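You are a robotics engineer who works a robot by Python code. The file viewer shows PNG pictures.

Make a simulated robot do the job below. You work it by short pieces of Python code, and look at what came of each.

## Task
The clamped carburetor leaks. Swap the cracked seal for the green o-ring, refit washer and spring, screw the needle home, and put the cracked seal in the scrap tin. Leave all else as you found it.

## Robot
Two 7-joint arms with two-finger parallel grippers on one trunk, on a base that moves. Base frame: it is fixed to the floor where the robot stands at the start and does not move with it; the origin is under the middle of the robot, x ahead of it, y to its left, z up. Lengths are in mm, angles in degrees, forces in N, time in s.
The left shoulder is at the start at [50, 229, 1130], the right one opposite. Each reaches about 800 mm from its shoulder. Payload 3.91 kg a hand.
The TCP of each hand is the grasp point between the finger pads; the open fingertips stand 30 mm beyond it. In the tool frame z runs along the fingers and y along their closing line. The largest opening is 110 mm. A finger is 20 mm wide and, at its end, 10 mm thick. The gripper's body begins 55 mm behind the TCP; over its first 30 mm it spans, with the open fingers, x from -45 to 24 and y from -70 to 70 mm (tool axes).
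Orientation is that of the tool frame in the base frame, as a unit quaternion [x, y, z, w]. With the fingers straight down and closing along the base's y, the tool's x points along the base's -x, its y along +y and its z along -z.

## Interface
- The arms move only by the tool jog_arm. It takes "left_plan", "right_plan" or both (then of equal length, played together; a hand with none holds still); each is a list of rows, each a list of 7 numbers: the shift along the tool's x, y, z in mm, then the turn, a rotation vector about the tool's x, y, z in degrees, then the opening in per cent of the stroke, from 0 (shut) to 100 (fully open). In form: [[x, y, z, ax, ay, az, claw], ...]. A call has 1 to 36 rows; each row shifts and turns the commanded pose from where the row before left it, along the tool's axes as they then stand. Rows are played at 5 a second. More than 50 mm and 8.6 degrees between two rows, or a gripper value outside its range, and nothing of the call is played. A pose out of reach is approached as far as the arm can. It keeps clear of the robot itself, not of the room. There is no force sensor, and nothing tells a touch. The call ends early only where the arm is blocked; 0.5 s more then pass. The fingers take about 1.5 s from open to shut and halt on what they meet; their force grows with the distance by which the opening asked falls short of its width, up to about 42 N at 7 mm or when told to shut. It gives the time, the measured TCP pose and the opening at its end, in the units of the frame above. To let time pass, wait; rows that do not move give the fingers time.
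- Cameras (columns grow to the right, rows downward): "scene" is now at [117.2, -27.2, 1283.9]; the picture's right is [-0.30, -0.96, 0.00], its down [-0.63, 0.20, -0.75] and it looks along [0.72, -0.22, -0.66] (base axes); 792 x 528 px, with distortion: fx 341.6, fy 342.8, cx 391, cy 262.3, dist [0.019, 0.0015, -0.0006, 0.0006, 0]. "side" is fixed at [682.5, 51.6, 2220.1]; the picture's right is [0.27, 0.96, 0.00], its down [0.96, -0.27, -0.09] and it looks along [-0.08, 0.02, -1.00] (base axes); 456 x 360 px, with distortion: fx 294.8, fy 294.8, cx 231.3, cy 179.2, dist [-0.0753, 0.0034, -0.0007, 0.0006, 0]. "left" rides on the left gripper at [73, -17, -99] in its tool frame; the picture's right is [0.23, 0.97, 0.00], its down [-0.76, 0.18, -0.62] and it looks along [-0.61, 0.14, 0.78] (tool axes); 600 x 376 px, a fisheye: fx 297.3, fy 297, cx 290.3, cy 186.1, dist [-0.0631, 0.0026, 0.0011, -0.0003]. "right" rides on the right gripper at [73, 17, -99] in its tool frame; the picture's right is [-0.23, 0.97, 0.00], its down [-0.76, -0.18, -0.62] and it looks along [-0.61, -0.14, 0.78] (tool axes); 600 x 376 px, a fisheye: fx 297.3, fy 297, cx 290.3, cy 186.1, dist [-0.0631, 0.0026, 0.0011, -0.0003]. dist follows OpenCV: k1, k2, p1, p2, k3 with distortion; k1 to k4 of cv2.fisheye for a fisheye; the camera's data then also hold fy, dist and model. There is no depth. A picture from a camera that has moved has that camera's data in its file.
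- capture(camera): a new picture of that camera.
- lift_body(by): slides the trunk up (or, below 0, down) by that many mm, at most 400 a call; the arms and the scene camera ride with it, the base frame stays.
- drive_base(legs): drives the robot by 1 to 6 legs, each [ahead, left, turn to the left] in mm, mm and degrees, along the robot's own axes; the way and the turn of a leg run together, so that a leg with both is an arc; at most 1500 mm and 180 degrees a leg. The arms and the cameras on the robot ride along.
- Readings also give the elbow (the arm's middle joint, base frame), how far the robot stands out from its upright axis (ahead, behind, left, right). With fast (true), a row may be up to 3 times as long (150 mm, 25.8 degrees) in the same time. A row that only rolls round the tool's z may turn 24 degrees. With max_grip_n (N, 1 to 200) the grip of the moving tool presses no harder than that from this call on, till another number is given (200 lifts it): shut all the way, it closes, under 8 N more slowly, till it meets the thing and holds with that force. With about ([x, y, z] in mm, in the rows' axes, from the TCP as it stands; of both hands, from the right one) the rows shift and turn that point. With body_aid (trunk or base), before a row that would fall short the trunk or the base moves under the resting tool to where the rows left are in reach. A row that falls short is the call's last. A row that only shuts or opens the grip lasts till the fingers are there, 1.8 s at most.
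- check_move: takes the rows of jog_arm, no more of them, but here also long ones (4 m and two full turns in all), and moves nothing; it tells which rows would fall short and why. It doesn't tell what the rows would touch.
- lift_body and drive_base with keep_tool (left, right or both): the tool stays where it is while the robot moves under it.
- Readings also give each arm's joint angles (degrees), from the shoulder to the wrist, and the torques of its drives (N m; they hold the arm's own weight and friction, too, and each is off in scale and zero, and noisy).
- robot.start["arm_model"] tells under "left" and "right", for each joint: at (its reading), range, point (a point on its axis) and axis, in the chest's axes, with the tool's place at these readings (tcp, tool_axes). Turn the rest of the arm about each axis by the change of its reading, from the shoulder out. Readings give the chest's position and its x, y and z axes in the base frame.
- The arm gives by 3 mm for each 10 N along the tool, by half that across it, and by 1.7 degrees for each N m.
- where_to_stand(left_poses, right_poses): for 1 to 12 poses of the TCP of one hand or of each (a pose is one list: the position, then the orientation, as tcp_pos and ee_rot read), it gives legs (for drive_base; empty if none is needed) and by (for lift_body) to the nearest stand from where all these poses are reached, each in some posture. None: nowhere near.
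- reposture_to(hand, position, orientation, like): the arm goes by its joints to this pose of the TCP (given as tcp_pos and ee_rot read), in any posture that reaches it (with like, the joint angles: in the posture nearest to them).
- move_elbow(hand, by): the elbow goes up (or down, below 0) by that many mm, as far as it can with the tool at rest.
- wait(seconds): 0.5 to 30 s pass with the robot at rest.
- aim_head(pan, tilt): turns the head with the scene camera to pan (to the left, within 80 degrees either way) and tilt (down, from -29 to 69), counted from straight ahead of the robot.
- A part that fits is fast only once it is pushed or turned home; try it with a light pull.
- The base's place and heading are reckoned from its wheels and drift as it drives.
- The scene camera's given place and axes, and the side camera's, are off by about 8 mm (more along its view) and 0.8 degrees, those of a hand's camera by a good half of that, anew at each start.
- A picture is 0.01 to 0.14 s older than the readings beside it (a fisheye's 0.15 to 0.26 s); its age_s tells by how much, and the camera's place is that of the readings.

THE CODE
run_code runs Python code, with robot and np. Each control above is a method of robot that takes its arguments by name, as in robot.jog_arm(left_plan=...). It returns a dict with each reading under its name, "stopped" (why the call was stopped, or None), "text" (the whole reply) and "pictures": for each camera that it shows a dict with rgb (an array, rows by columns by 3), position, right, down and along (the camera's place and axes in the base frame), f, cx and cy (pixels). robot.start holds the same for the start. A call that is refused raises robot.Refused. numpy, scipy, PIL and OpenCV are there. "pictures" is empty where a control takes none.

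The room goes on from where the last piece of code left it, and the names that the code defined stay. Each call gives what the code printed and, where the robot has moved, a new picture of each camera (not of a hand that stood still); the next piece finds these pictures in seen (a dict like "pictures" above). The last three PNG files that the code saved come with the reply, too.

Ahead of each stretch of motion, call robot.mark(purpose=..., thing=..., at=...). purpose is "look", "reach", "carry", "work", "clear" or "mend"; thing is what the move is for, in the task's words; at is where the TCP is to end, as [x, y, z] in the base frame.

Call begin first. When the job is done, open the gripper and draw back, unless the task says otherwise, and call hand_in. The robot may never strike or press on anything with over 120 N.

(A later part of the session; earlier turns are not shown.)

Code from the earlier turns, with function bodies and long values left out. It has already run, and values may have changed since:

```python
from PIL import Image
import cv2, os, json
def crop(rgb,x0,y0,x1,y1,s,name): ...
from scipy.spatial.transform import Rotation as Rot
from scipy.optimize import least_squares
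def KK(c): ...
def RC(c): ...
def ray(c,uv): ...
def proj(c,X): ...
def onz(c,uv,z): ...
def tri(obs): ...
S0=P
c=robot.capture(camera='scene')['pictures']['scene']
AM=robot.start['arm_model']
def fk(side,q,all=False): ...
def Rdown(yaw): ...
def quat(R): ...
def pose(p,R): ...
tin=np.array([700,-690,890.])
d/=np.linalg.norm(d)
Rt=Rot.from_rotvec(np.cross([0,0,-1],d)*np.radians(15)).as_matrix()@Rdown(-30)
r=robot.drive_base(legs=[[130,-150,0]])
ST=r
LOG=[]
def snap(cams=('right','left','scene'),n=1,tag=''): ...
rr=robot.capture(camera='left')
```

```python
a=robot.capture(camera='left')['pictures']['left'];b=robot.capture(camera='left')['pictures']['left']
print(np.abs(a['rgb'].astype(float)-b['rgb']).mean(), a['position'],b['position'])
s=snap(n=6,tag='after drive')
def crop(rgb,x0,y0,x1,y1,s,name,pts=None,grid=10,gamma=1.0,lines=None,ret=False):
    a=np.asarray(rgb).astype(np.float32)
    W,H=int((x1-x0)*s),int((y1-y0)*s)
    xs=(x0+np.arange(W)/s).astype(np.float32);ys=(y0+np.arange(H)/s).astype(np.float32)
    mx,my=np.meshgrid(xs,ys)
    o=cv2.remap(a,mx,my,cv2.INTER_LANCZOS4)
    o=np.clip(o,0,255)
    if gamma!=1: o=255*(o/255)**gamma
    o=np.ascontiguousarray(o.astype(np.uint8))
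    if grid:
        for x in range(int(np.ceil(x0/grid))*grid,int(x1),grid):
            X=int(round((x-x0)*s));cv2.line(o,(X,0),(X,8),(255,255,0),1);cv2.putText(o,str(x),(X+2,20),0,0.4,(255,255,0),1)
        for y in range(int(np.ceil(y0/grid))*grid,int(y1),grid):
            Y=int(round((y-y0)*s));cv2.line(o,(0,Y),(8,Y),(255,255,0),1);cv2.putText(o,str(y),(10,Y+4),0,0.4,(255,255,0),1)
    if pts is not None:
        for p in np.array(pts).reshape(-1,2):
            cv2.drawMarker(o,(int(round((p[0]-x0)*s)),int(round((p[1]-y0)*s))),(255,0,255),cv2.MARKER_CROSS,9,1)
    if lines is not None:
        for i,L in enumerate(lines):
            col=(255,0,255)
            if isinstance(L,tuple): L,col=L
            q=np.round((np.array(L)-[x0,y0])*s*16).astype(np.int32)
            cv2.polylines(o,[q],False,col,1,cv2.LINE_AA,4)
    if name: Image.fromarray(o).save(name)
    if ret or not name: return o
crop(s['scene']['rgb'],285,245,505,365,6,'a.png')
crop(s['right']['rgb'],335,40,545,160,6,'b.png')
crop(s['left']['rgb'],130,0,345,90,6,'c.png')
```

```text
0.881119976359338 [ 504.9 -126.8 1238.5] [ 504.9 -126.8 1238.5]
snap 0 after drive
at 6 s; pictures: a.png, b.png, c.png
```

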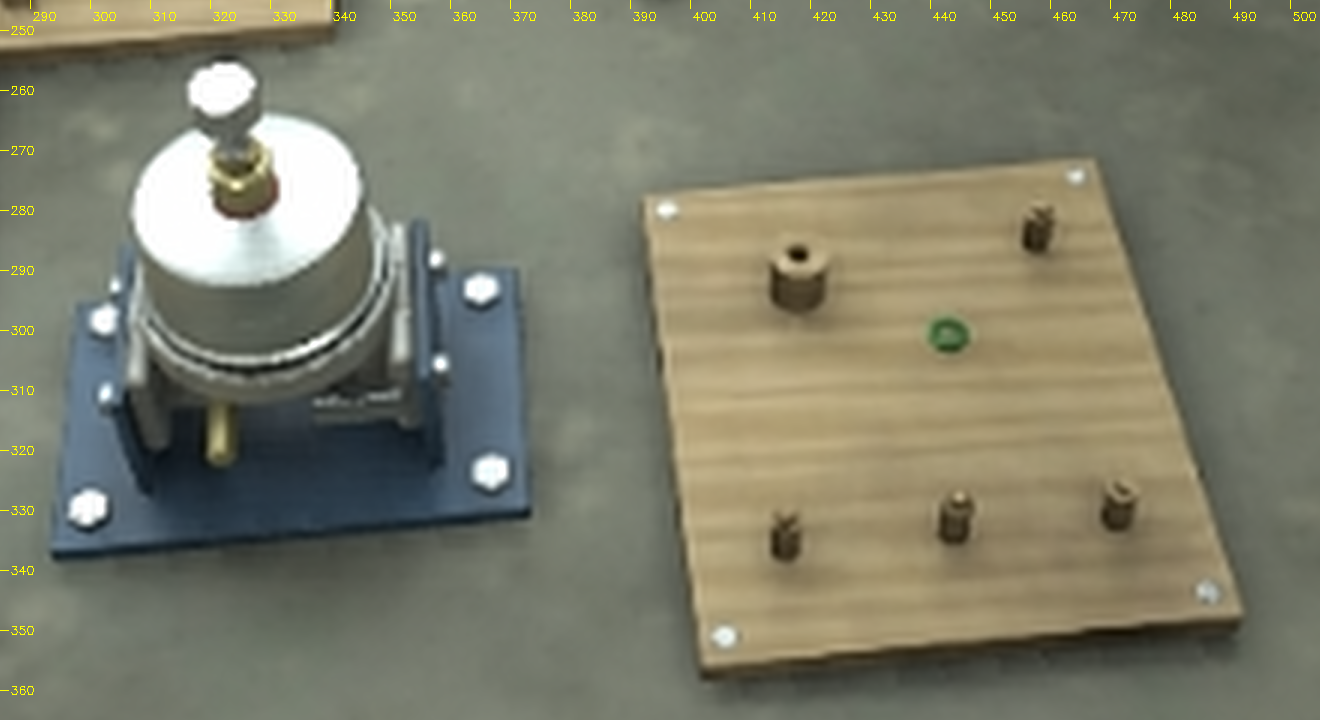

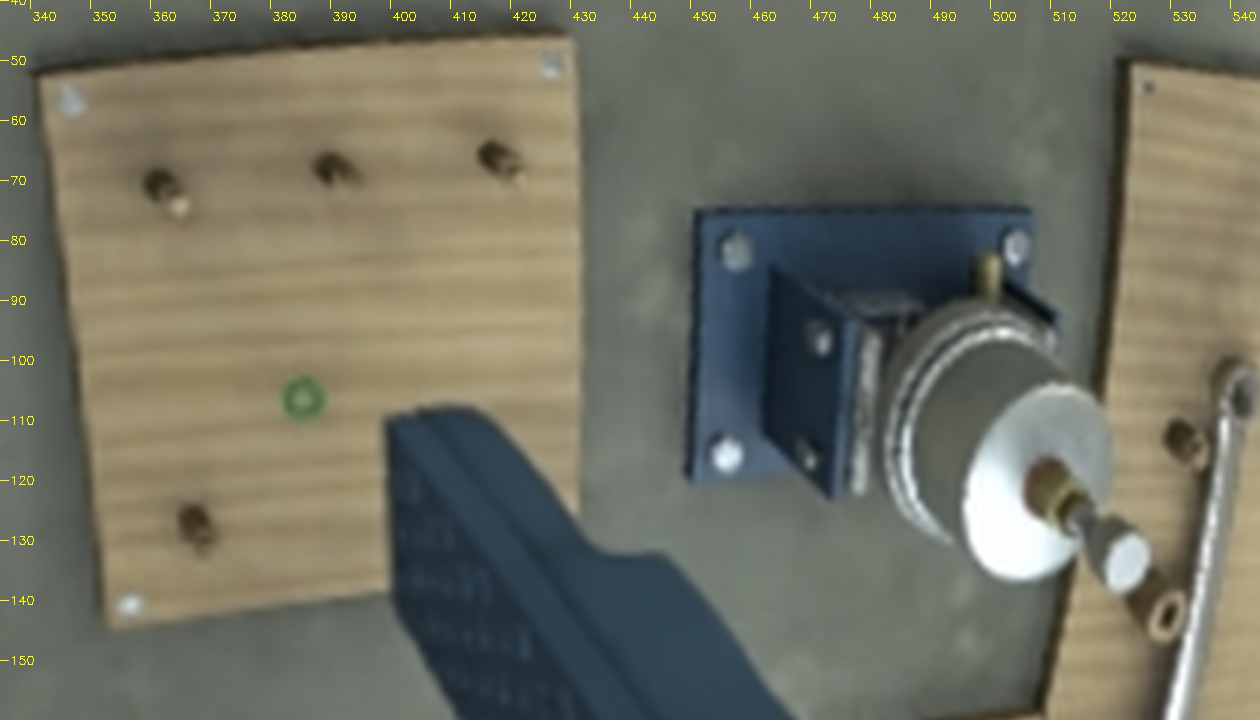

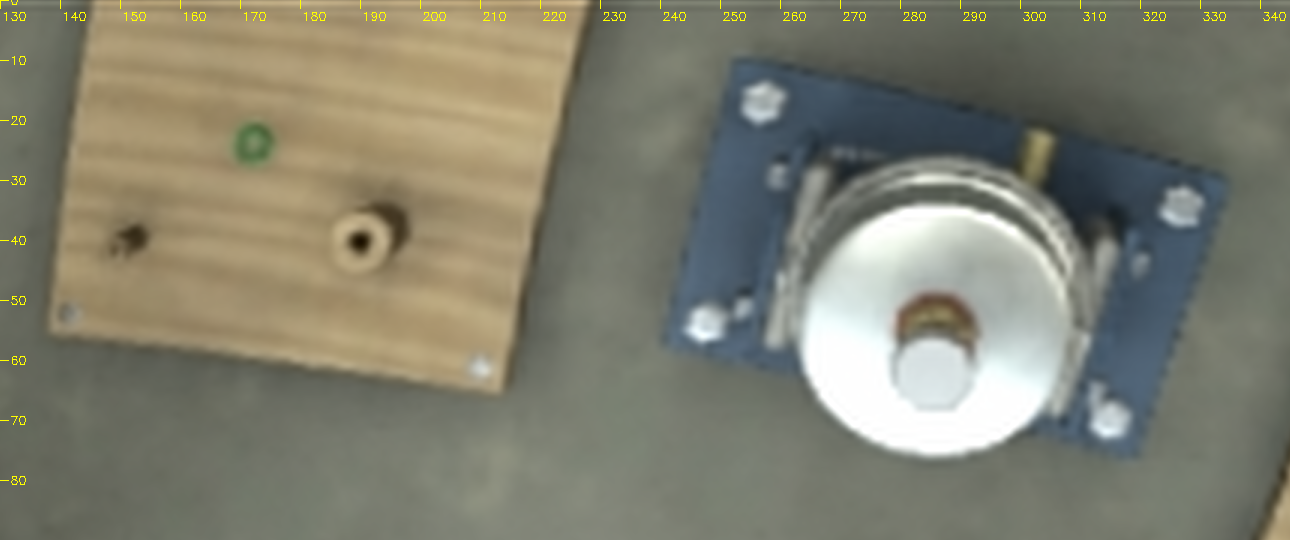

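```python
OBS={}  # (snap,cam)->{name:uv}
OBS[(0,'scene')]=dict(sFL=(396,280),sFR=(464.3,274.3),sNR=(486.3,343.5),sNL=(405.7,351),oring=(443,300.7),hold=(418,287.3),bFL=(302.3,298.3),bFR=(365,293),bNR=(366.7,323.5),bNL=(299.7,329.5),ntop=(322,259.7))
OBS[(0,'right')]=dict(sNR=(346.7,56.8),sNL=(426.8,50.8),sFR=(356.7,140.8),oring=(385.5,106.5),bNR=(457.7,81.7),bFR=(456.2,115.7),bNL=(504.3,81),ntop=(522.7,133.7))
OBS[(0,'left')]=dict(sFR=(141.2,52.2),sFL=(210,61.3),oring=(172.2,23.7),hold=(190,40),bNR=(257.2,17),bFR=(247.5,53.7),bNL=(326.8,34.2),bFL=(314.8,69.7),ntop=(285.5,62))
VIEW={(0,k):LOG[0][k] for k in('scene','right','left')}
for k in('scene','right','left'): VIEW[(-1,k)]=S0[k]
OBS[(-1,'right')]=dict(sNR=(240+126/6-.4,120+221/6-.4),sNL=(240+583/6-.4,120+146/6-.4),sFL=(240+627/6-.4,120+529/6-.4),sFR=(240+237/6-.4,120+586/6-.4),oring=(240+364/6-.4,120+436/6-.4),hold=(240+512/6-.4,120+501/6-.4),bNR=(240+796/6-.4,120+282/6-.4),bFR=(240+801/6-.4,120+443/6-.4))
f=lambda x,y:(60+x/7-.43,30+y/7-.43)
OBS[(-1,'left')]=dict(sNR=f(110,134),sNL=f(464,149),sFL=f(447,639),sFR=f(122,585),oring=f(234,431),hold=f(316,539),bNR=f(638,374),bNL=f(1041,441),bFL=f(1005,665))
f=lambda x,y:(300+x/5-.4,200+y/5-.4)
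OBS[(-1,'scene')]=dict(sFL=f(570,326),sFR=f(839,275),sNR=f(988,502),sNL=f(682,567),oring=f(780,376),hold=f(674,332),bFL=f(199,434),bFR=f(457,385),bNR=f(496,492),bNL=f(221,547),ntop=f(324,211))
def moved(c,dp,dr):
    R=RC(c); R2=R@Rot.from_rotvec(np.radians(dr)).as_matrix()
    o=dict(c);o['position']=np.array(c['position'])+R@dp;o['right'],o['down'],o['along']=R2.T;return o
def shifted(c,d):
    R=Rot.from_euler('z',d[2],degrees=True).as_matrix();o=dict(c)
    o['position']=R@np.array(c['position'])+[d[0],d[1],0]
    for k in('right','down','along'):o[k]=R@c[k]
    return o
PT={}
def BA(verbose=True):
    global CAL,EXT
    keys=list(OBS);names=sorted({n for k in keys for n in OBS[k]})
    names=[n for n in names if sum(n in OBS[k] for k in keys)>=2]
    X0=np.array([PT[n] if n in PT else tri([(VIEW[k],OBS[k][n]) for k in keys if n in OBS[k]])[0] for n in names])
    cams=['scene','right','left'];nv=len(keys)
    def unpack(x):
        E=x[:18].reshape(3,6);B=x[18:21];V=x[21:21+6*nv].reshape(nv,6);X=x[21+6*nv:].reshape(-1,3)
        cs={}
        for i,k in enumerate(keys):
            e=E[cams.index(k[1])]+V[i];c=VIEW[k]
            if k[0]<0:c=shifted(c,B)
            cs[k]=moved(c,e[:3],e[3:])
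        return E,B,V,X,cs
    def res(x):
        E,B,V,X,cs=unpack(x);r=[(E/np.array([[8,8,8,.8,.8,.8],[3,3,3,.4,.4,.4],[3,3,3,.4,.4,.4]])).ravel(),B/[5,5,.3],(V/[.8,.8,.8,.12,.12,.12]).ravel()]
        for k in keys:
            ns=[n for n in OBS[k] if n in names]
            r.append(((proj(cs[k],X[[names.index(n) for n in ns]]).reshape(-1,2)-np.array([OBS[k][n] for n in ns]))/0.3).ravel())
        for g in (['sFL','sFR','sNL','sNR'],['bFL','bFR','bNL','bNR']):
            z=X[[names.index(n) for n in g],2];r.append((z-z.mean())/0.1)
        return np.concatenate(r)
    sol=least_squares(res,np.r_[np.zeros(21+6*nv),X0.ravel()],loss='soft_l1',f_scale=2)
    E,B,V,X,cs=unpack(sol.x);CAL=cs;EXT=dict(zip(cams,E))
    for n,x in zip(names,X):PT[n]=x
    if verbose:
        print('ext',E,'base',B)
        for n in names:print(n,PT[n])
        for i,k in enumerate(keys):
            e={n:np.linalg.norm(proj(cs[k],PT[n])-OBS[k][n]) for n in OBS[k] if n in names}
            print(k,V[i],'rms %.2f'%np.sqrt(np.mean(np.square(list(e.values())))),max(e,key=e.get),'%.2f'%max(e.values()))
BA()
```

```text
ext [[-3.61 -2.23 15.55  0.24 -0.71  0.05]
 [-1.18 -0.49 -0.47  0.18 -0.24  0.11]
 [ 0.7   0.39 -0.89  0.07 -0.02 -0.11]] base [-1.08 -0.91  0.13]
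bFL [615.28 -62.23 801.25]
bFR [ 611.8  -166.55  801.24]
bNL [555.23 -59.97 801.24]
bNR [ 551.67 -164.29  801.24]
hold [ 598.41 -254.27  818.06]
ntop [ 583.49 -113.12  922.49]
oring [ 577.3  -292.75  802.47]
sFL [ 633.08 -222.45  800.91]
sFR [ 629.06 -343.99  800.92]
sNL [ 496.95 -217.5   800.92]
sNR [ 492.69 -338.85  800.92]
(0, 'scene') [-0.06 -0.05  0.12  0.03  0.03 -0.05] rms 0.15 bFL 0.38
(0, 'right') [-0.14 -0.02 -0.03  0.01 -0.03  0.03] rms 0.14 bNR 0.26
(0, 'left') [ 0.12 -0.1   0.13  0.03  0.06  0.04] rms 0.14 sFL 0.25
(-1, 'right') [ 0.06 -0.01 -0.01  0.01  0.01 -0.02] rms 0.15 bNR 0.28
(-1, 'left') [-0.07  0.13 -0.2  -0.02 -0.06 -0.05] rms 0.14 sFR 0.28
(-1, 'scene') [ 0.02  0.02 -0.   -0.02 -0.04  0.05] rms 0.16 sNR 0.26
at 6 s; pictures: none, as the robot has not moved
```

```python
from scipy.interpolate import CubicSpline
from scipy.spatial.transform import Slerp
for z in (922.5,915,905,900,895,890,885):
    print(z,proj(CAL[(0,'right')],[583.5,-113.1,z]),proj(CAL[(0,'scene')],[583.5,-113.1,z]))
ch=np.array(ST['chest position'])
CMD={'right':[ch+np.array([331.8,-251,-32.8]),Rdown(0),100.],'left':[ch+np.array([447.7,48.8,10.2]),Rdown(0),100.]}
YAW=0.
def rows_from(side,seq):
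    p,R,g=CMD[side];rows=[]
    for p2,R2,g2 in seq:
        rows.append([float(v) for v in list(R.T@(p2-p))+list(np.degrees(Rot.from_matrix(R.T@R2).as_rotvec()))+[g2]])
        p,R=p2,R2
    return rows
def ease(n,a=0.25):
    t=(np.arange(n)+.5)/n; v=np.minimum(1,np.minimum(t,1-t)/a+0.12) if a>0 else np.ones(n)
    s=np.cumsum(v);return s/s[-1]
def curve(ps,s):
    ps=np.array(ps,float)
    if len(ps)==2: return ps[0]+np.outer(s,ps[1]-ps[0])
    # Bezier through control points
    from math import comb
    n=len(ps)-1;u=np.linspace(0,1,400)
    B=sum(comb(n,i)*np.outer(u**i*(1-u)**(n-i),ps[i]) for i in range(n+1))
    L=np.r_[0,np.cumsum(np.linalg.norm(np.diff(B,axis=0),axis=1))];L/=L[-1]
    return np.stack([np.interp(s,L,B[:,k]) for k in range(3)],1)
def seq_to(side,pts,R1,g1,n,a=0.25,yaws=None):
    p0,R0,g0=CMD[side];s=ease(n,a);P_=curve([p0]+list(pts),s)
    if yaws is not None: Rs=[Rot.from_euler('z',yaws*x,degrees=True).as_matrix()@R0 for x in s]
    else: Rs=Slerp([0,1],Rot.from_matrix([R0,R1]))(np.clip(s,0,1)).as_matrix()
    return [(P_[i],Rs[i],g0+(g1-g0)*s[i]) for i in range(n)]
def pct(mm): return mm/110*100
def play(right=None,left=None,check=False,quiet=False,**kw):
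    global ST
    a={}
    if right is not None:a['right_plan']=rows_from('right',right)
    if left is not None:a['left_plan']=rows_from('left',left)
    if check:
        for k,v in a.items():
            v=np.array(v);print(k,len(v),'max step',np.linalg.norm(v[:,:3],axis=1).max(),np.linalg.norm(v[:,3:6],axis=1).max())
        print(robot.check_move(**a)['text']);return
    r=robot.jog_arm(**a,**kw);ST=r
    for sd,sq in(('right',right),('left',left)):
        if sq is not None:
            CMD[sd]=[np.array(sq[-1][0]),np.array(sq[-1][1]),sq[-1][2]]
            if not quiet:
                e=np.degrees((Rot.from_quat(r[sd+'_ee_rot'])*Rot.from_matrix(CMD[sd][1]).inv()).as_rotvec())
                print(sd,'cmd',CMD[sd][0],'read-cmd',np.array(r[sd+'_tcp_pos'])-CMD[sd][0],'rot',e,'gap',r[sd+'_finger_gap'],'q',r[sd+'_joint angles'],'tau',r[sd+'_joint torques'])
    print('t',r['clock'],'stopped',r['stopped'],'chest',r['chest position'])
    return r
def obs_pose(O,A,d,elev=4,pitch=20,off=11):
    # line of sight azimuth A; tool z 'off' deg to the right of it, pitched down; tool y down
    v=np.array([np.cos(np.radians(A))*np.cos(np.radians(elev)),np.sin(np.radians(A))*np.cos(np.radians(elev)),-np.sin(np.radians(elev))])
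    C=np.array(O)-d*v;a=np.radians(A-off);pp=np.radians(pitch)
    z=np.array([np.cos(a)*np.cos(pp),np.sin(a)*np.cos(pp),-np.sin(pp)]);x=np.array([np.sin(a),-np.cos(a),0]);R=np.stack([x,np.cross(z,x),z],1)
    return C-R@[73,-17,-99],R
RCT={'left':np.array([[0.2281,0.9736,0],[-0.7627,0.1776,-0.6219],[-0.6052,0.1431,0.783]]).T,'right':np.array([[-0.2276,0.9738,0],[-0.7616,-0.1783,-0.623],[-0.6068,-0.1415,0.7822]]).T}
PCT={'left':np.array([73,-17,-99.]),'right':np.array([73,17,-99.])}
def camat(side,p,R):
    c={k:v for k,v in S0[side].items() if k!='rgb'};c['position']=p+R@PCT[side];c['right'],c['down'],c['along']=(R@RCT[side]).T;return c
O=np.array([583.5,-113.1,902])
for pitch in (0,10,20,30):
    p,R=obs_pose(O,-50,108,pitch=pitch)
    print(pitch,p,'wrist',p-190*R[:,2],'obj in tool',R.T@(O-p),proj(camat('left',p,R),[O,O+[0,0,40],O-[0,0,20]]).ravel())
    print('   tip',p+30*R[:,2],'body corners',[p+R@[24,y,-55] for y in(-70,70)])
```

```text
922.5 [522.72 133.65] [321.82 259.65]
915 [519.87 130.93] [322.69 263.36]
905 [516.13 127.41] [323.81 268.18]
900 [514.29 125.7 ] [324.35 270.53]
895 [512.47 124.03] [324.89 272.84]
890 [510.66 122.38] [325.42 275.12]
885 [508.88 120.76] [325.94 277.37]
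0 [626.09 -81.76 892.53] wrist [533.98  84.41 892.53] obj in tool [52.44 -9.47  6.76] [297.51  48.89 189.96  32.17 350.58  62.58]
   tip [ 640.64 -108.    892.53] body corners [array([578.44, -45.3 , 962.53]), array([578.44, -45.3 , 822.53])]
10 [623.93 -77.87 875.6 ] wrist [533.22  85.79 908.59] obj in tool [ 52.44 -27.95   6.46] [246.57  39.29 139.37  33.15 300.54  47.98]
   tip [ 638.25 -103.71  870.39] body corners [array([582.57, -52.76, 954.09]), array([570.79, -31.5 , 816.21])]
20 [620.38 -71.46 859.7 ] wrist [533.82  84.7  924.68] obj in tool [ 52.44 -46.09   2.96] [195.44  34.6   90.12  39.45 249.55  38.1 ]
   tip [634.05 -96.11 849.44] body corners [array([585.94, -58.83, 944.29]), array([562.72, -16.95, 812.73])]
30 [615.54 -62.73 845.31] wrist [535.77  81.18 940.31] obj in tool [ 52.44 -63.35  -3.64] [144.87  35.04  42.89  51.26 198.33  33.13]
   tip [628.14 -85.45 830.31] body corners [array([588.43, -63.32, 933.43]), array([554.49,  -2.09, 812.19])]
at 6 s; pictures: none, as the robot has not moved
```

```python
crop(LOG[0]['scene']['rgb'],140,215,350,385,5,'a.png')
crop(LOG[0]['left']['rgb'],240,0,480,200,5,'b.png')
cs,cl,cr=CAL[(0,'scene')],CAL[(0,'left')],CAL[(0,'right')]
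print('ring',tri([(cs,(229,309)),(cl,(385,87)),(cr,(541,105))]))
print('peg',tri([(cs,(254,268)),(cl,(356,123)),(cr,(529,142))]))
print('jaw',tri([(cs,(248,236)),(cl,(351,168))]))
print('grip end',tri([(cs,(549,119)),(cl,(9,152))]))
print('tin',tri([(cs,(629,214)),(cl,(20,95))]))
```

```text
ring (array([608.85,  54.14, 803.39]), [0.63, 1.88, 1.36])
peg (array([681.77,  22.23, 815.42]), [0.94, 1.73, 0.86])
jaw (array([765.25,  43.64, 817.68]), [0.74, 0.74])
grip end (array([ 680.65, -436.83, 1046.78]), [0.82, 0.82])
tin (array([ 724.17, -701.8 ,  810.47]), [5.17, 5.17])
at 6 s; pictures: a.png, b.png
```

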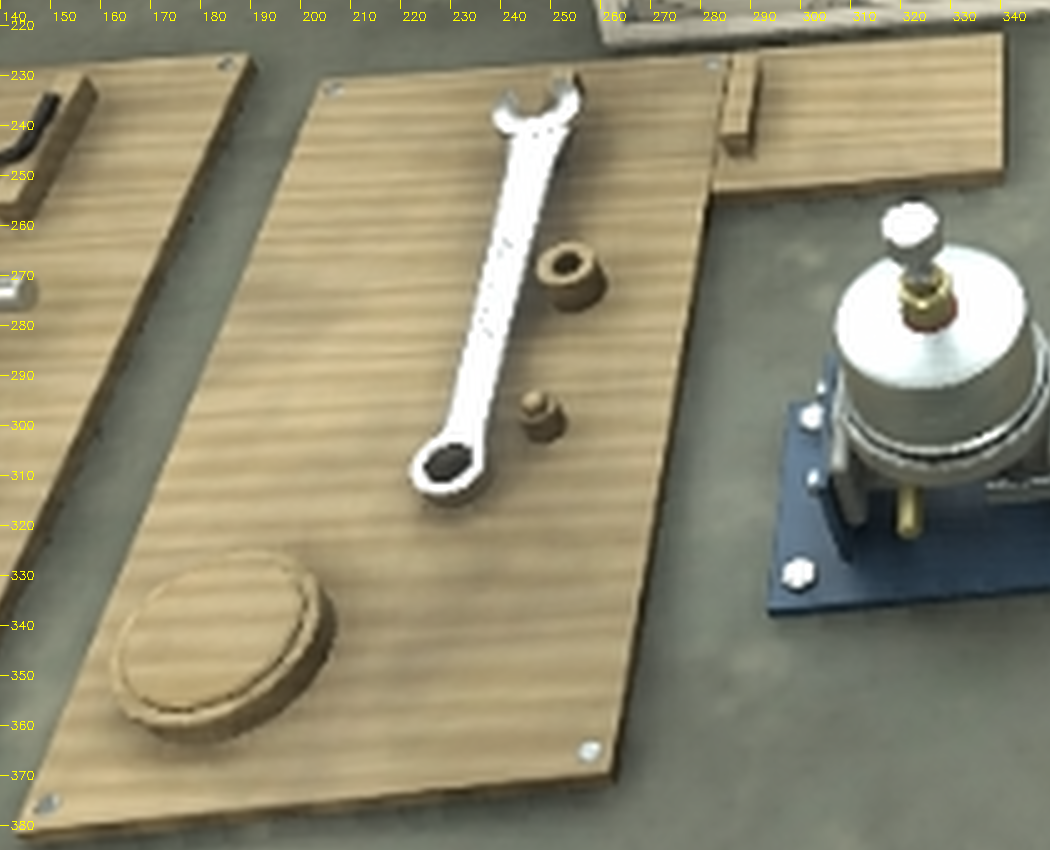

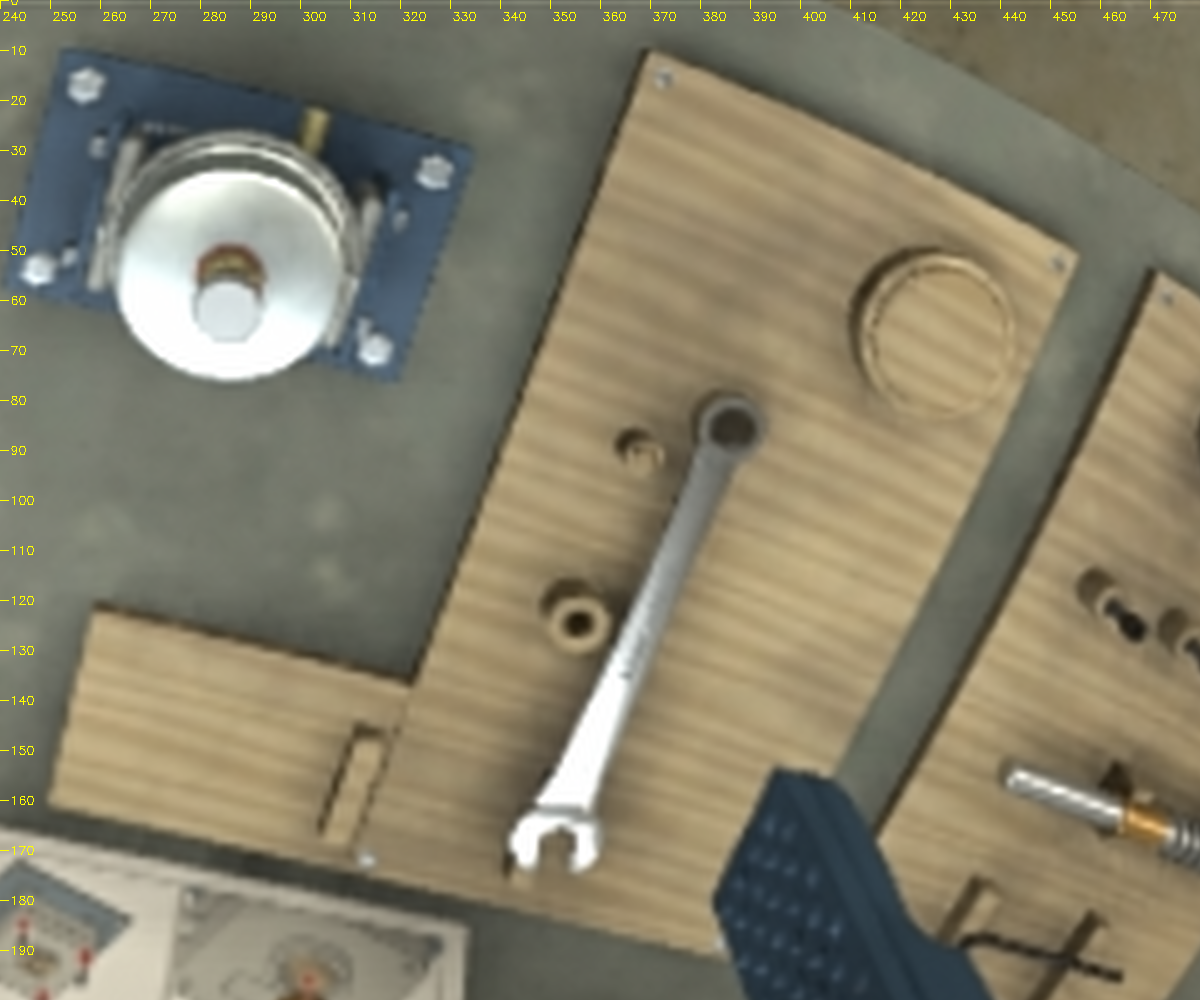

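```python
O=np.array([583.5,-113.1,901])
pL,RL=obs_pose(O,-47,108,elev=6,pitch=4)
print(pL,RL)
pL1=pL-55*RL[:,2]+[0,0,25]
print(pL1)
sl=seq_to('left',[[560,0,1110],pL1+[-10,30,60],pL1],RL,0,22)
sr=seq_to('right',[[510,-330,1070],[560,-265,1000]],None,pct(60),22,yaws=-135)
play(sr,sl,check=True)
for i in range(0,22,3): print(sl[i][0],sl[i][0]+30*sl[i][1][:,2],sr[i][0])
```

```text
[623.86 -78.61 888.42] [[-0.85 -0.04  0.53]
 [-0.53  0.06 -0.85]
 [ 0.   -1.   -0.07]]
[594.79 -32.08 917.26]
right_plan 22 max step 11.257167466208847 7.607581967213129
left_plan 22 max step 15.176880075636923 5.108915143215677
right hand would fall short: row 21 (row 21: joint 1, 2 at its end (1 is at the shoulder); short by 4.0 mm and 2.0 degrees; another posture of the arm reaches the last pose; with body_aid the robot looks for a place from which the rows are in reach)
[ 578.08 -105.26 1138.73] [ 578.24 -105.78 1108.74] [ 463.88 -406.15 1095.93]
[ 574.54  -81.28 1129.02] [ 576.02  -85.99 1099.43] [ 473.54 -390.42 1089.96]
[ 571.88  -46.85 1101.25] [ 575.95  -58.29 1073.82] [ 490.01 -364.45 1077.81]
[ 573.72  -24.55 1061.88] [ 580.69  -41.88 1038.4 ] [ 506.72 -339.12 1063.01]
[ 578.75  -15.11 1017.75] [588.69 -36.94 999.73] [ 523.24 -315.08 1046.  ]
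[585.48 -16.15 972.81] [598.24 -40.76 961.36] [ 539.49 -292.36 1027.02]
[592.03 -25.25 933.55] [607.04 -50.75 928.56] [ 553.82 -273.1  1008.5 ]
[594.79 -32.08 917.26] [610.65 -57.46 915.17] [ 560. -265. 1000.]
at 6 s; pictures: scene, side
```

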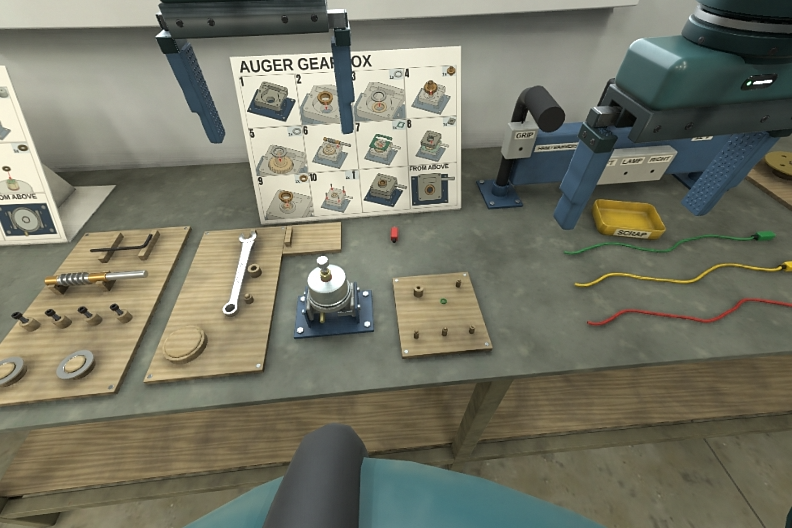

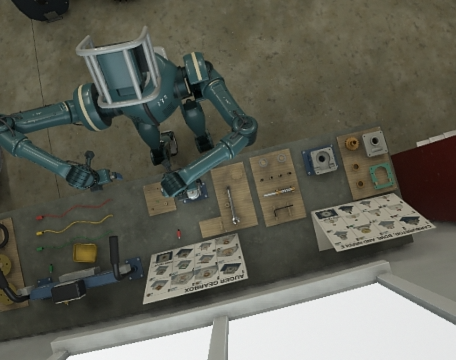

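```python
def ik(side,p,R,q0,w=0.02,elb=None):
    rg=np.array(AM[side]['range']);ch=np.array(ST['chest position'])
    q0=np.clip(np.array(q0,float),rg[:,0]+.1,rg[:,1]-.1)
    def res(q):
        a,b,pts=fk(side,q,True)
        r=[a+ch-p,np.degrees(Rot.from_matrix(b@R.T).as_rotvec())*3,w*(q-q0)]
        if elb is not None:r.append([0.1*(pts[3][2]+ch[2]-elb)])
        return np.concatenate(r)
    s=least_squares(res,q0,bounds=(rg[:,0],rg[:,1]))
    return s.x,np.linalg.norm(s.fun[:6]),fk(side,s.x,True)[2][3]+ch
rng=np.random.default_rng(0);rg=np.array(AM['right']['range'])
sols=[]
for i in range(25):
    q,e,el=ik('right',np.array([583.5,-113,945]),Rdown(-110),rng.uniform(rg[:,0],rg[:,1]),w=1e-3,elb=1150)
    if e<1 and not any(np.abs(q-s).max()<5 for s in sols): sols.append(q);print(q,el)
```

```text
[ 94.09   5.99 -94.2   82.07 -85.45  86.84   5.79] [ 490.65 -398.6  1150.  ]
at 6 s; pictures: none, as the robot has not moved
```

```python
qc=np.array(ST['right_joint angles']);ch=np.array(ST['chest position'])
for tgt,yw in (([560,-265,1010],-135),([530,-290,1040],-135)):
  for elb in (1130,1180):
    q,e,el=ik('right',np.array(tgt,float),Rdown(yw),[94,6,-94,82,-85,87,6],w=1e-3,elb=elb);print(tgt,q,e,el)
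    for s in np.linspace(0,1,6):
        p,R,pts=fk('right',qc+(q-qc)*s,True);print('   ',p+ch,R[:,2],'elbow',pts[3]+ch)
for nm,p,R in (('oring',[577,-293,831],Rdown(-47)),('peg',[515,-280,845],Rdown(-47)),('tin',[715,-700,870],Rot.from_rotvec(np.cross([0,0,-1],d)*np.radians(20)).as_matrix()@Rdown(-47))):
    print(nm,ik('right',np.array(p,float),R,[94,6,-94,82,-85,87,6],w=1e-3,elb=1120))
```

```text
[560, -265, 1010] [ 89.11  32.64 -75.94 104.77 -87.22 103.32  27.35] 1.7269721175978612e-05 [ 452.51 -536.94 1130.  ]
    [ 462.97 -408.32 1096.42] [ 0.  0. -1.] elbow [ 248.73 -615.44 1327.71]
    [ 469.31 -498.36 1091.61] [ 0.1   0.18 -0.98] elbow [ 187.78 -674.59 1244.52]
    [ 483.5  -512.94 1043.51] [ 0.1   0.37 -0.92] elbow [ 197.06 -696.14 1141.07]
    [ 518.45 -450.4  1003.15] [-0.    0.47 -0.89] elbow [ 271.86 -677.1  1069.64]
    [ 547.48 -350.39  995.9 ] [-0.1   0.35 -0.93] elbow [ 373.98 -621.01 1065.66]
    [ 560. -265. 1010.] [-0. -0. -1.] elbow [ 452.51 -536.94 1130.  ]
[560, -265, 1010] [100.89  33.82 -90.4  104.76 -79.79  93.16  26.18] 1.6969031612345225e-05 [ 444.82 -542.01 1180.  ]
    [ 462.97 -408.32 1096.42] [ 0.  0. -1.] elbow [ 248.73 -615.44 1327.71]
    [ 470.17 -496.24 1091.9 ] [ 0.11  0.21 -0.97] elbow [ 183.18 -674.47 1244.98]
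    [ 487.95 -501.77 1045.41] [ 0.12  0.44 -0.89] elbow [ 195.33 -696.17 1142.62]
    [ 523.62 -428.3  1010.58] [ 0.01  0.54 -0.84] elbow [ 276.42 -677.67 1080.55]
    [ 546.56 -328.   1004.05] [-0.1   0.39 -0.91] elbow [ 378.84 -623.12 1095.21]
    [ 560. -265. 1010.] [-0. -0. -1.] elbow [ 444.82 -542.01 1180.  ]
[530, -290, 1040] [ 88.55  37.2  -69.05 111.68 -83.43 109.05  30.35] 1.994557895003291e-05 [ 439.27 -558.64 1130.  ]
    [ 462.97 -408.32 1096.42] [ 0.  0. -1.] elbow [ 248.73 -615.44 1327.71]
    [ 461.16 -492.16 1095.15] [ 0.08  0.16 -0.98] elbow [ 187.36 -672.57 1249.48]
    [ 467.64 -506.96 1056.25] [ 0.08  0.34 -0.94] elbow [ 192.35 -695.84 1150.74]
    [ 494.75 -454.87 1024.14] [-0.01  0.43 -0.9 ] elbow [ 260.79 -682.24 1079.95]
    [ 519.92 -368.69 1021.76] [-0.09  0.32 -0.94] elbow [ 358.87 -634.14 1071.7 ]
    [ 530. -290. 1040.] [-0. -0. -1.] elbow [ 439.27 -558.64 1130.  ]
[530, -290, 1040] [101.14  39.56 -84.12 111.68 -77.09  98.75  28.54] 1.903897901757372e-05 [ 427.49 -568.2  1180.  ]
    [ 462.97 -408.32 1096.42] [ 0.  0. -1.] elbow [ 248.73 -615.44 1327.71]
    [ 462.21 -491.02 1095.93] [ 0.1   0.19 -0.98] elbow [ 182.07 -671.97 1251.06]
    [ 471.86 -498.58 1058.48] [ 0.11  0.39 -0.91] elbow [ 188.5  -695.71 1154.03]
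    [ 500.04 -437.3  1030.92] [ 0.01  0.49 -0.87] elbow [ 261.71 -683.78 1092.21]
    [ 520.34 -350.31 1029.34] [-0.09  0.36 -0.93] elbow [ 359.42 -638.85 1101.63]
    [ 530. -290. 1040.] [-0. -0. -1.] elbow [ 427.49 -568.2  1180.  ]
oring (array([  89.4 ,   34.39, -109.07,  100.47,  -94.18,   71.02,  -66.15]), np.float64(3.6308399125418105e-05), array([ 447.35, -545.61, 1120.  ]))
peg (array([  89.25,   37.2 , -107.39,  114.69,  -98.21,   74.1 ,  -54.29]), np.float64(3.3296066234676714e-05), array([ 439.3 , -558.33, 1120.  ]))
tin (array([  88.87,   56.26, -106.38,   54.63,  -91.06,   58.19, -131.5 ]), np.float64(9.471312946640396e-05), array([ 368.9 , -633.27, 1120.  ]))
at 6 s; pictures: none, as the robot has not moved
```

```python
sl=seq_to('left',[[560,0,1110],pL1+[-10,30,60],pL1],RL,0,16)
play(None,sl,check=True)
robot.mark(purpose="look",thing="needle, spring, washer and seal (side view for their heights)",at=[float(v) for v in pL1])
r=play(None,sl)
if r['stopped'] is None:
    tgt=np.array([525,-285,1020.])
    q,e,el=ik('right',tgt,Rdown(-135),[94,6,-94,82,-85,87,6],w=1e-3,elb=1170);print(q,e)
    robot.mark(purpose="reach",thing="needle",at=[583.5,-113,944])
    r=robot.reposture_to(hand='right',position=[float(v) for v in tgt],orientation=[float(v) for v in quat(Rdown(-135))],like=[float(v) for v in q]);ST=r
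    print(r['text']);CMD['right']=[tgt,Rdown(-135),100.]
s=snap(n=6,tag='standoff')
```

```text
left_plan 16 max step 20.777276574235323 6.995372025502944
every row is in reach
left cmd [594.79 -32.08 917.26] read-cmd [ 1.31 -1.52 -0.66] rot [-0.02 -0.06 -0.05] gap 0.0 q [19.6, 53.6, -41.8, 111.4, -45.4, 16.6, -173.4] tau [7.66, 5.72, 5.31, 4.89, 0.34, -0.23, 0.11]
t 9.1 stopped None chest [129.9, -158.0, 1131.5]
[ 98.35  39.18 -84.77 113.45 -79.81  97.    30.17] 2.0272980820399774e-05
clock: 13.2
left_tcp_pos: [596.1, -33.6, 916.6]
left_ee_rot: [-0.201, 0.703, -0.656, 0.188]
left_finger_gap: 0.0
left_joint angles: [18.6, 52.9, -40.8, 110.9, -46.5, 17.3, -173.1]
left_joint torques: [7.7, 6.05, 5.01, 4.85, 0.37, -0.23, 0.09]
left_elbow: [257.6, 307.9, 950.7]
right_tcp_pos: [526.1, -285.1, 1019.6]
right_ee_rot: [0.924, 0.383, 0.0, 0.0]
right_finger_gap: 109.8
right_joint angles: [95.6, 38.9, -82.1, 113.5, -81.3, 98.7, 30.5]
right_joint torques: [12.56, 0.32, 5.31, -0.07, 0.08, 0.16, -0.05]
right_elbow: [433.5, -568.1, 1162.5]
trunk travel left (down, up): [-350.0, 153.0]
robot x, y, heading: [134.2, -162.2, -0.0]
stands out: [489.0, 295.0, 543.0, 470.0]
chest position: [131.2, -157.2, 1134.3]
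chest axes: [[1.0, -0.0008, -0.0002], [0.0008, 1.0, -0.0003], [0.0002, 0.0003, 1.0]]
head pan, tilt: [-8.0, 47.9]
snap 1 standoff
at 13 s; pictures: scene, right, left, side
```

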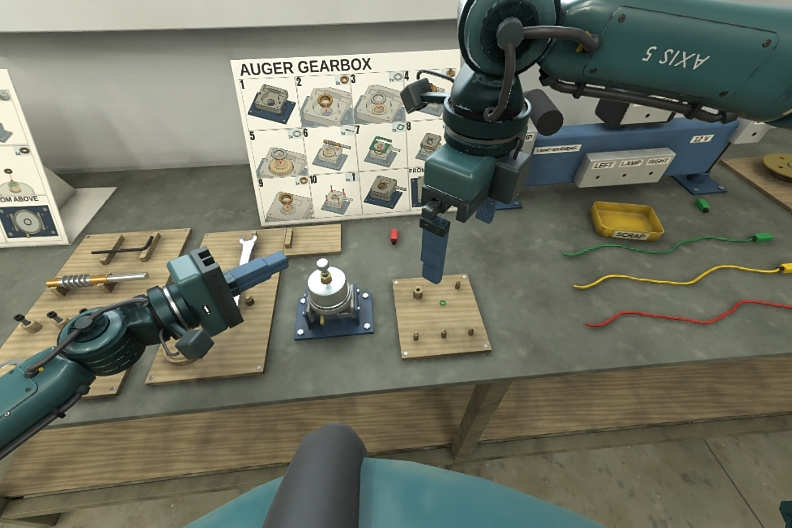

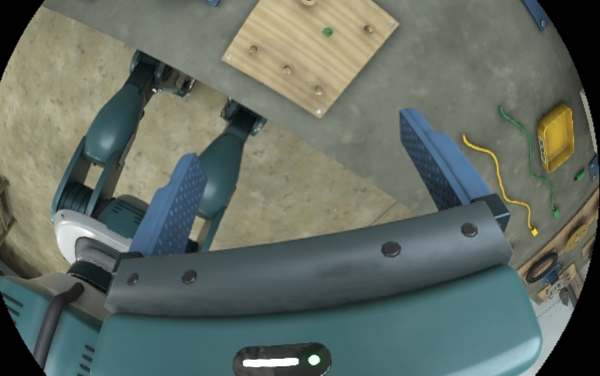

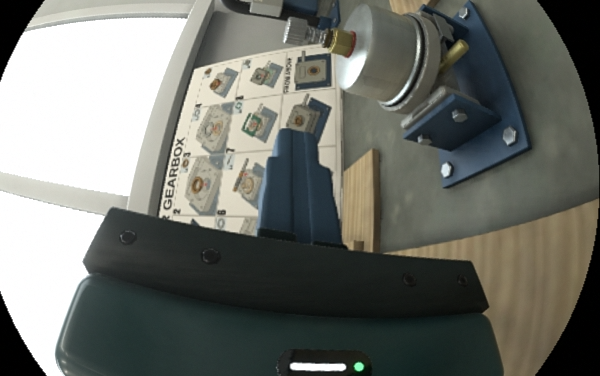

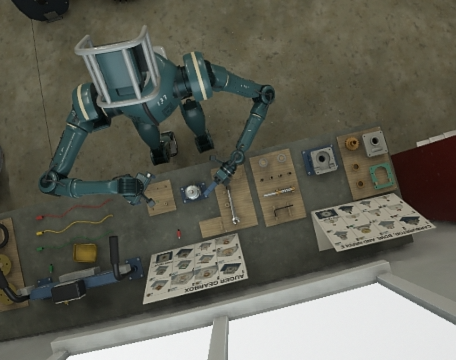

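```python
crop(s['left']['rgb'],275,0,385,75,12,'a.png')
crop(s['right']['rgb'],210,0,410,125,6,'b.png')
crop(s['left']['rgb'],340,0,550,195,5,'c.png',gamma=.8)
```

```text
at 13 s; pictures: a.png, b.png, c.png
```

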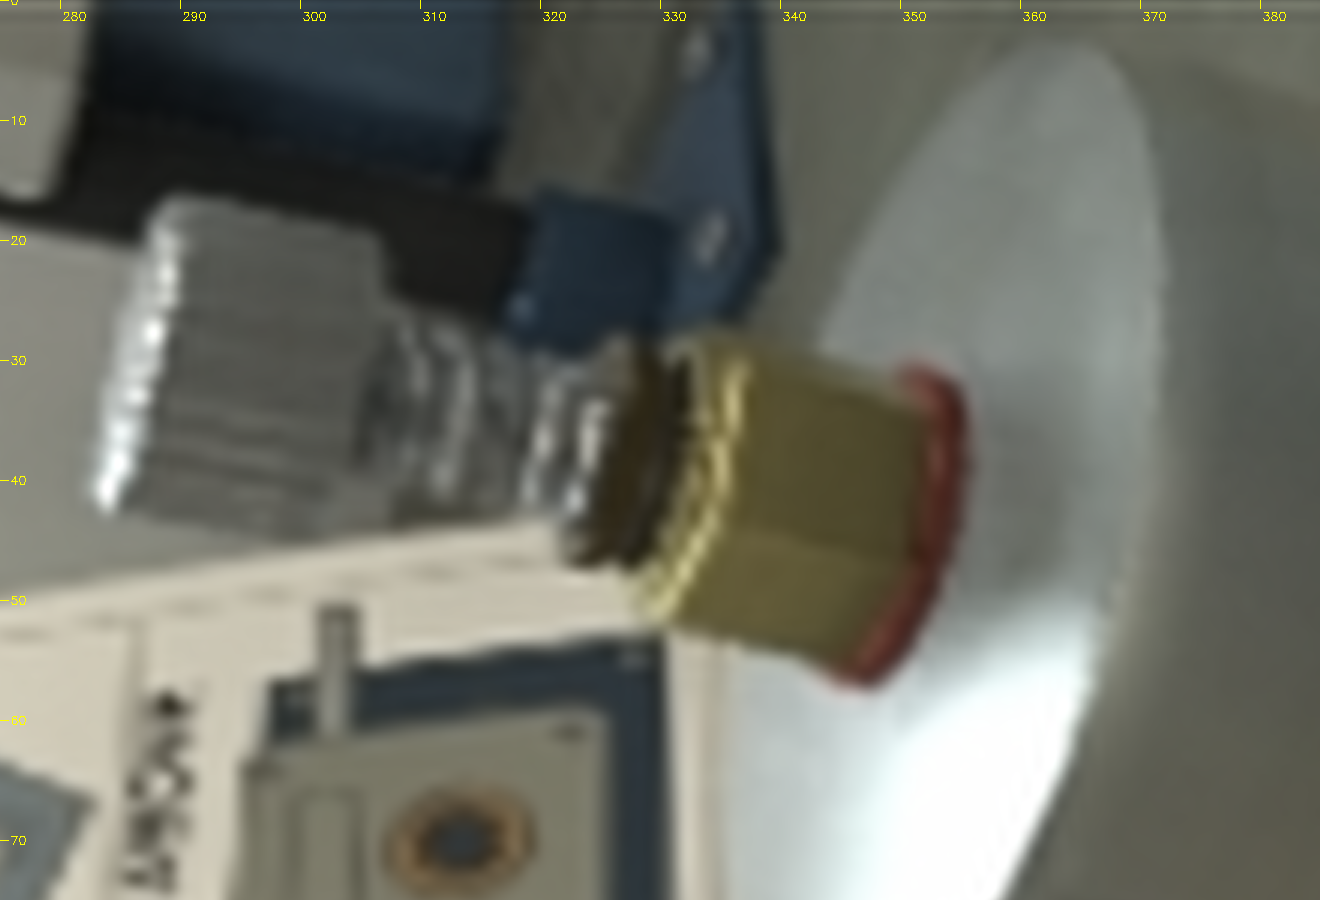

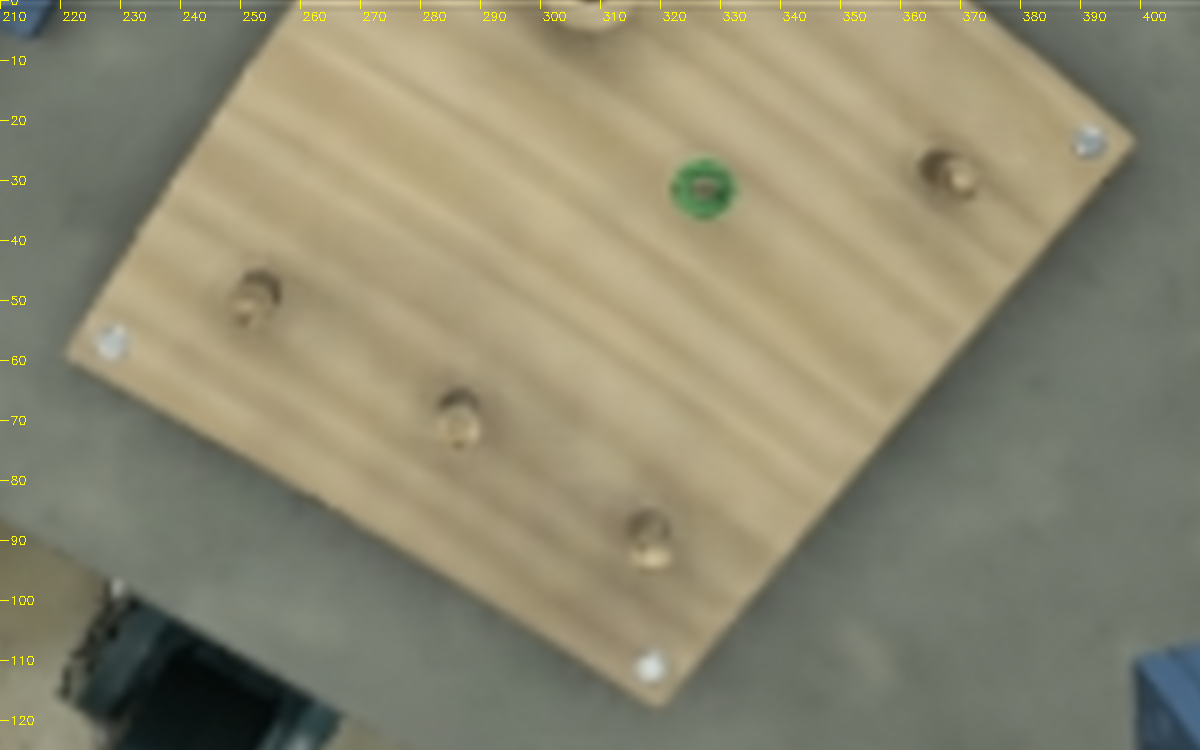

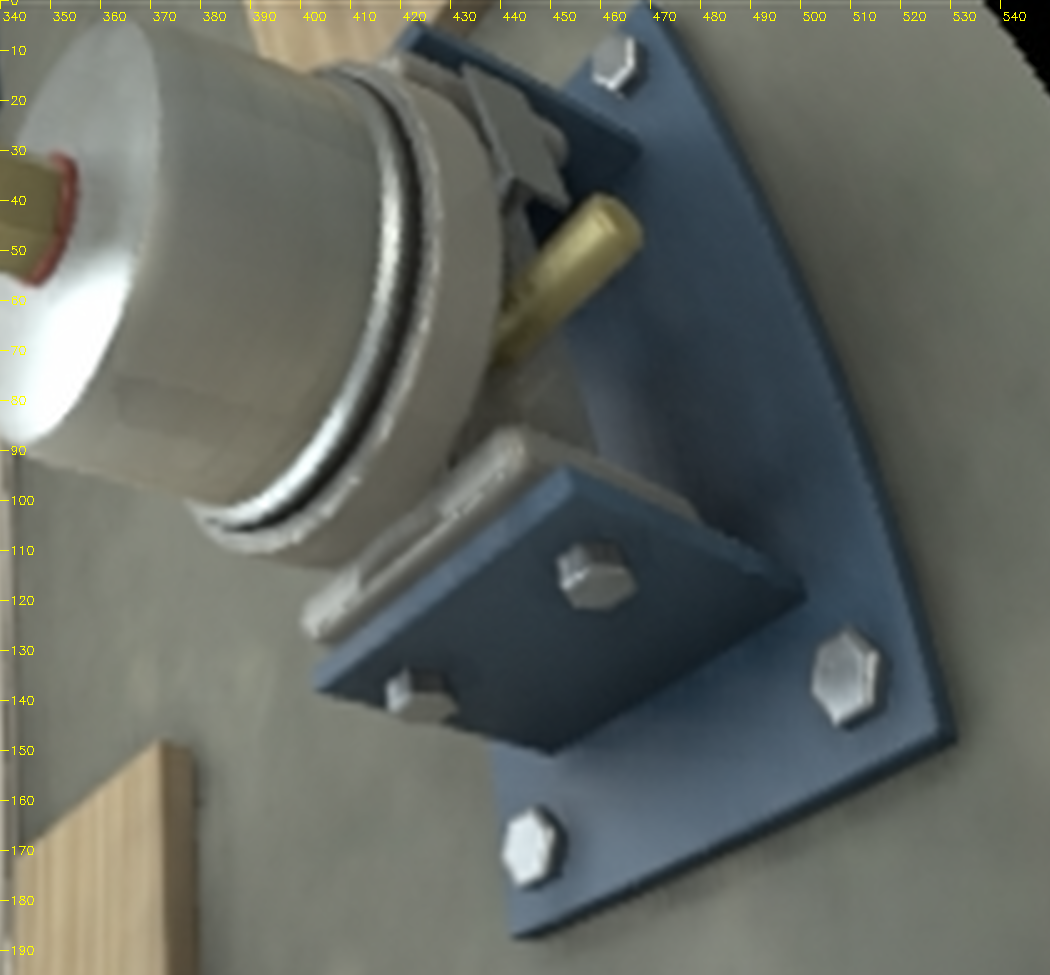

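```python
def addv(i,cam,**pts):
    VIEW[(i,cam)]=LOG[i][cam];OBS[(i,cam)]=pts
addv(1,'right',sNL=(228.7,57),sNR=(318.4,111),sFR=(391.5,23.5),oring=(327.1,31.4))
addv(1,'left',bNR=(462.5,12.5),bNL=(508.5,135.5),bFL=(445.7,169.3),ntop=(285.8,29.8))
BA()
def side(c,z0=880,z1=945,w=25,s=14,name=None,ax=None,gamma=.8,ret=False,marks=None):
    # resample a view on the vertical plane through the axis that faces the camera
    ax=np.array(AX if ax is None else ax,float)
    v=ax-np.array(c['position'])[:2];v/=np.linalg.norm(v);u=np.array([v[1],-v[0]])
    W,H=int(2*w*s),int((z1-z0)*s);us=-w+np.arange(W)/s;zs=z1-np.arange(H)/s
    U,Z=np.meshgrid(us,zs);X=np.stack([ax[0]+U*u[0],ax[1]+U*u[1],Z],-1).reshape(-1,3)
    uv=proj(c,X).reshape(H,W,2).astype(np.float32)
    o=np.clip(cv2.remap(np.asarray(c['rgb'],np.float32),uv[...,0],uv[...,1],cv2.INTER_LANCZOS4),0,255)
    if ret=='raw': return o,us,zs
    o=np.ascontiguousarray((255*(o/255)**gamma).astype(np.uint8))
    for z in range(int(np.ceil(z0)),int(z1)+1):
        Y=int(round((z1-z)*s));cv2.line(o,(0,Y),(10 if z%5==0 else 5,Y),(255,255,0),1);cv2.line(o,(W-6,Y),(W,Y),(255,255,0),1)
        if z%5==0 or s>=25:cv2.putText(o,str(z),(12,Y+4),0,.4,(255,255,0),1)
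    for x in range(-int(w),int(w)+1):
        Xp=int(round((x+w)*s));cv2.line(o,(Xp,0),(Xp,10 if x%5==0 else 5),(255,255,0),1);cv2.line(o,(Xp,H-6),(Xp,H),(255,255,0),1)
        if x%5==0:cv2.putText(o,str(x),(Xp-5,22),0,.4,(255,255,0),1)
    if marks is not None:
        for L in marks:
            L=np.array(L,float);o0=np.array(c['position']);d_=L-o0;n=np.r_[v,0];t=(np.r_[ax,0]-o0)@n/(d_@n);Q=o0+d_*t[:,None]
            q=np.stack([((Q[:,:2]-ax)@u+w)*s,(z1-Q[:,2])*s],1)
            cv2.polylines(o,[np.round(q*16).astype(np.int32)],False,(255,0,255),1,cv2.LINE_AA,4)
    if name:Image.fromarray(o).save(name)
    return o
AX=PT['ntop'][:2].copy()
_=side(CAL[(1,'left')],878,928,20,18,'a.png')
```

```text
ext [[-3.48 -2.95 12.16  0.26 -0.47  0.23]
 [-1.98 -0.75 -5.09  0.24 -0.36  0.25]
 [-0.34 -0.41 -6.27  0.01 -0.13  0.1 ]] base [ 0.71 -0.77  0.07]
bFL [612.59 -64.87 806.22]
bFR [ 608.64 -168.65  806.21]
bNL [552.9  -62.16 806.21]
bNR [ 548.79 -166.06  806.2 ]
hold [ 594.87 -255.96  822.97]
ntop [ 580.79 -115.21  926.86]
oring [ 573.74 -294.16  807.34]
sFL [ 629.57 -224.45  805.91]
sFR [ 624.9  -345.53  805.92]
sNL [ 494.13 -218.85  805.89]
sNR [ 489.01 -339.56  805.93]
(0, 'scene') [-0.07 -0.05  0.1   0.03  0.03 -0.03] rms 0.17 bFL 0.41
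(0, 'right') [-0.21  0.09  0.05 -0.01 -0.08  0.1 ] rms 0.15 bNR 0.29
(0, 'left') [-0.04  0.1   0.58  0.    0.01  0.05] rms 0.16 sFL 0.28
(-1, 'right') [ 0.03  0.01 -0.09 -0.    0.    0.01] rms 0.15 bNR 0.29
(-1, 'left') [-0.05  0.12 -0.04 -0.02 -0.04 -0.05] rms 0.16 sFR 0.32
(-1, 'scene') [ 0.04  0.02 -0.01 -0.02 -0.04  0.03] rms 0.17 sNR 0.29
(1, 'right') [ 0.04 -0.15 -0.25  0.04  0.05 -0.09] rms 0.21 sNR 0.29
(1, 'left') [ 0.06 -0.26 -0.96  0.02  0.02  0.01] rms 0.09 bFL 0.13
at 13 s; pictures: a.png
```

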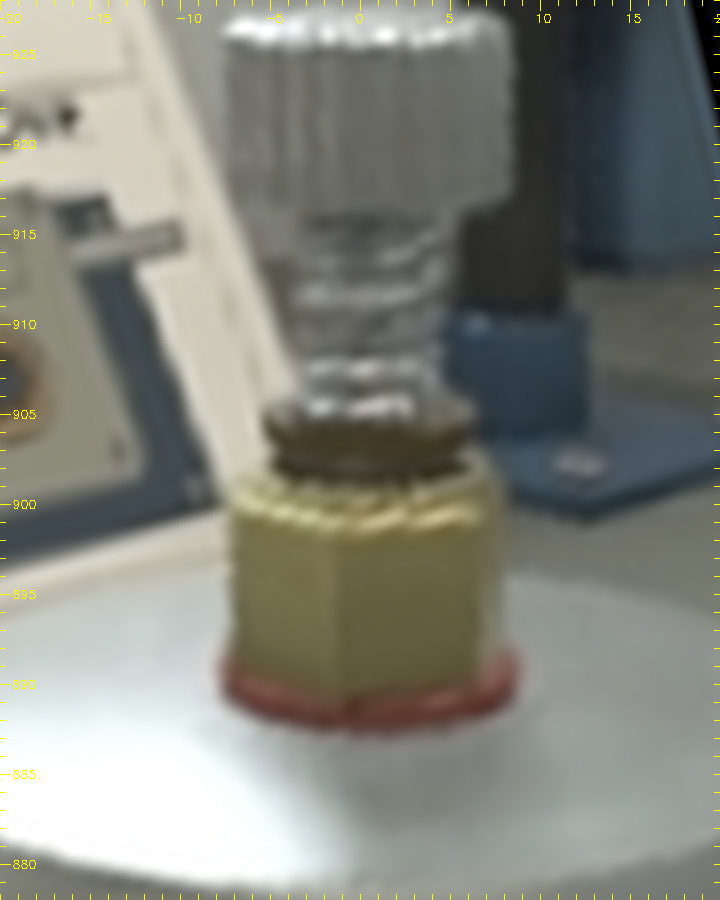

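```python
O=np.array([581,-115,904.])
pL,RL=obs_pose(O,-47,102,elev=5.5,pitch=4)
print(pL)
n=20
sl=seq_to('left',[pL],RL,0,n)
sr=seq_to('right',[[565,-170,1010],[580.8,-115.2,1000],[580.8,-115.2,969]],None,pct(34),n,yaws=-130)
play(sr,sl,check=True)
```

```text
[625.37 -84.81 889.91]
right_plan 20 max step 12.097771206077253 8.044554455445558
left_plan 20 max step 4.134274661266214 1.1658456851371625e-14
every row is in reach
at 13 s; pictures: scene, side
```

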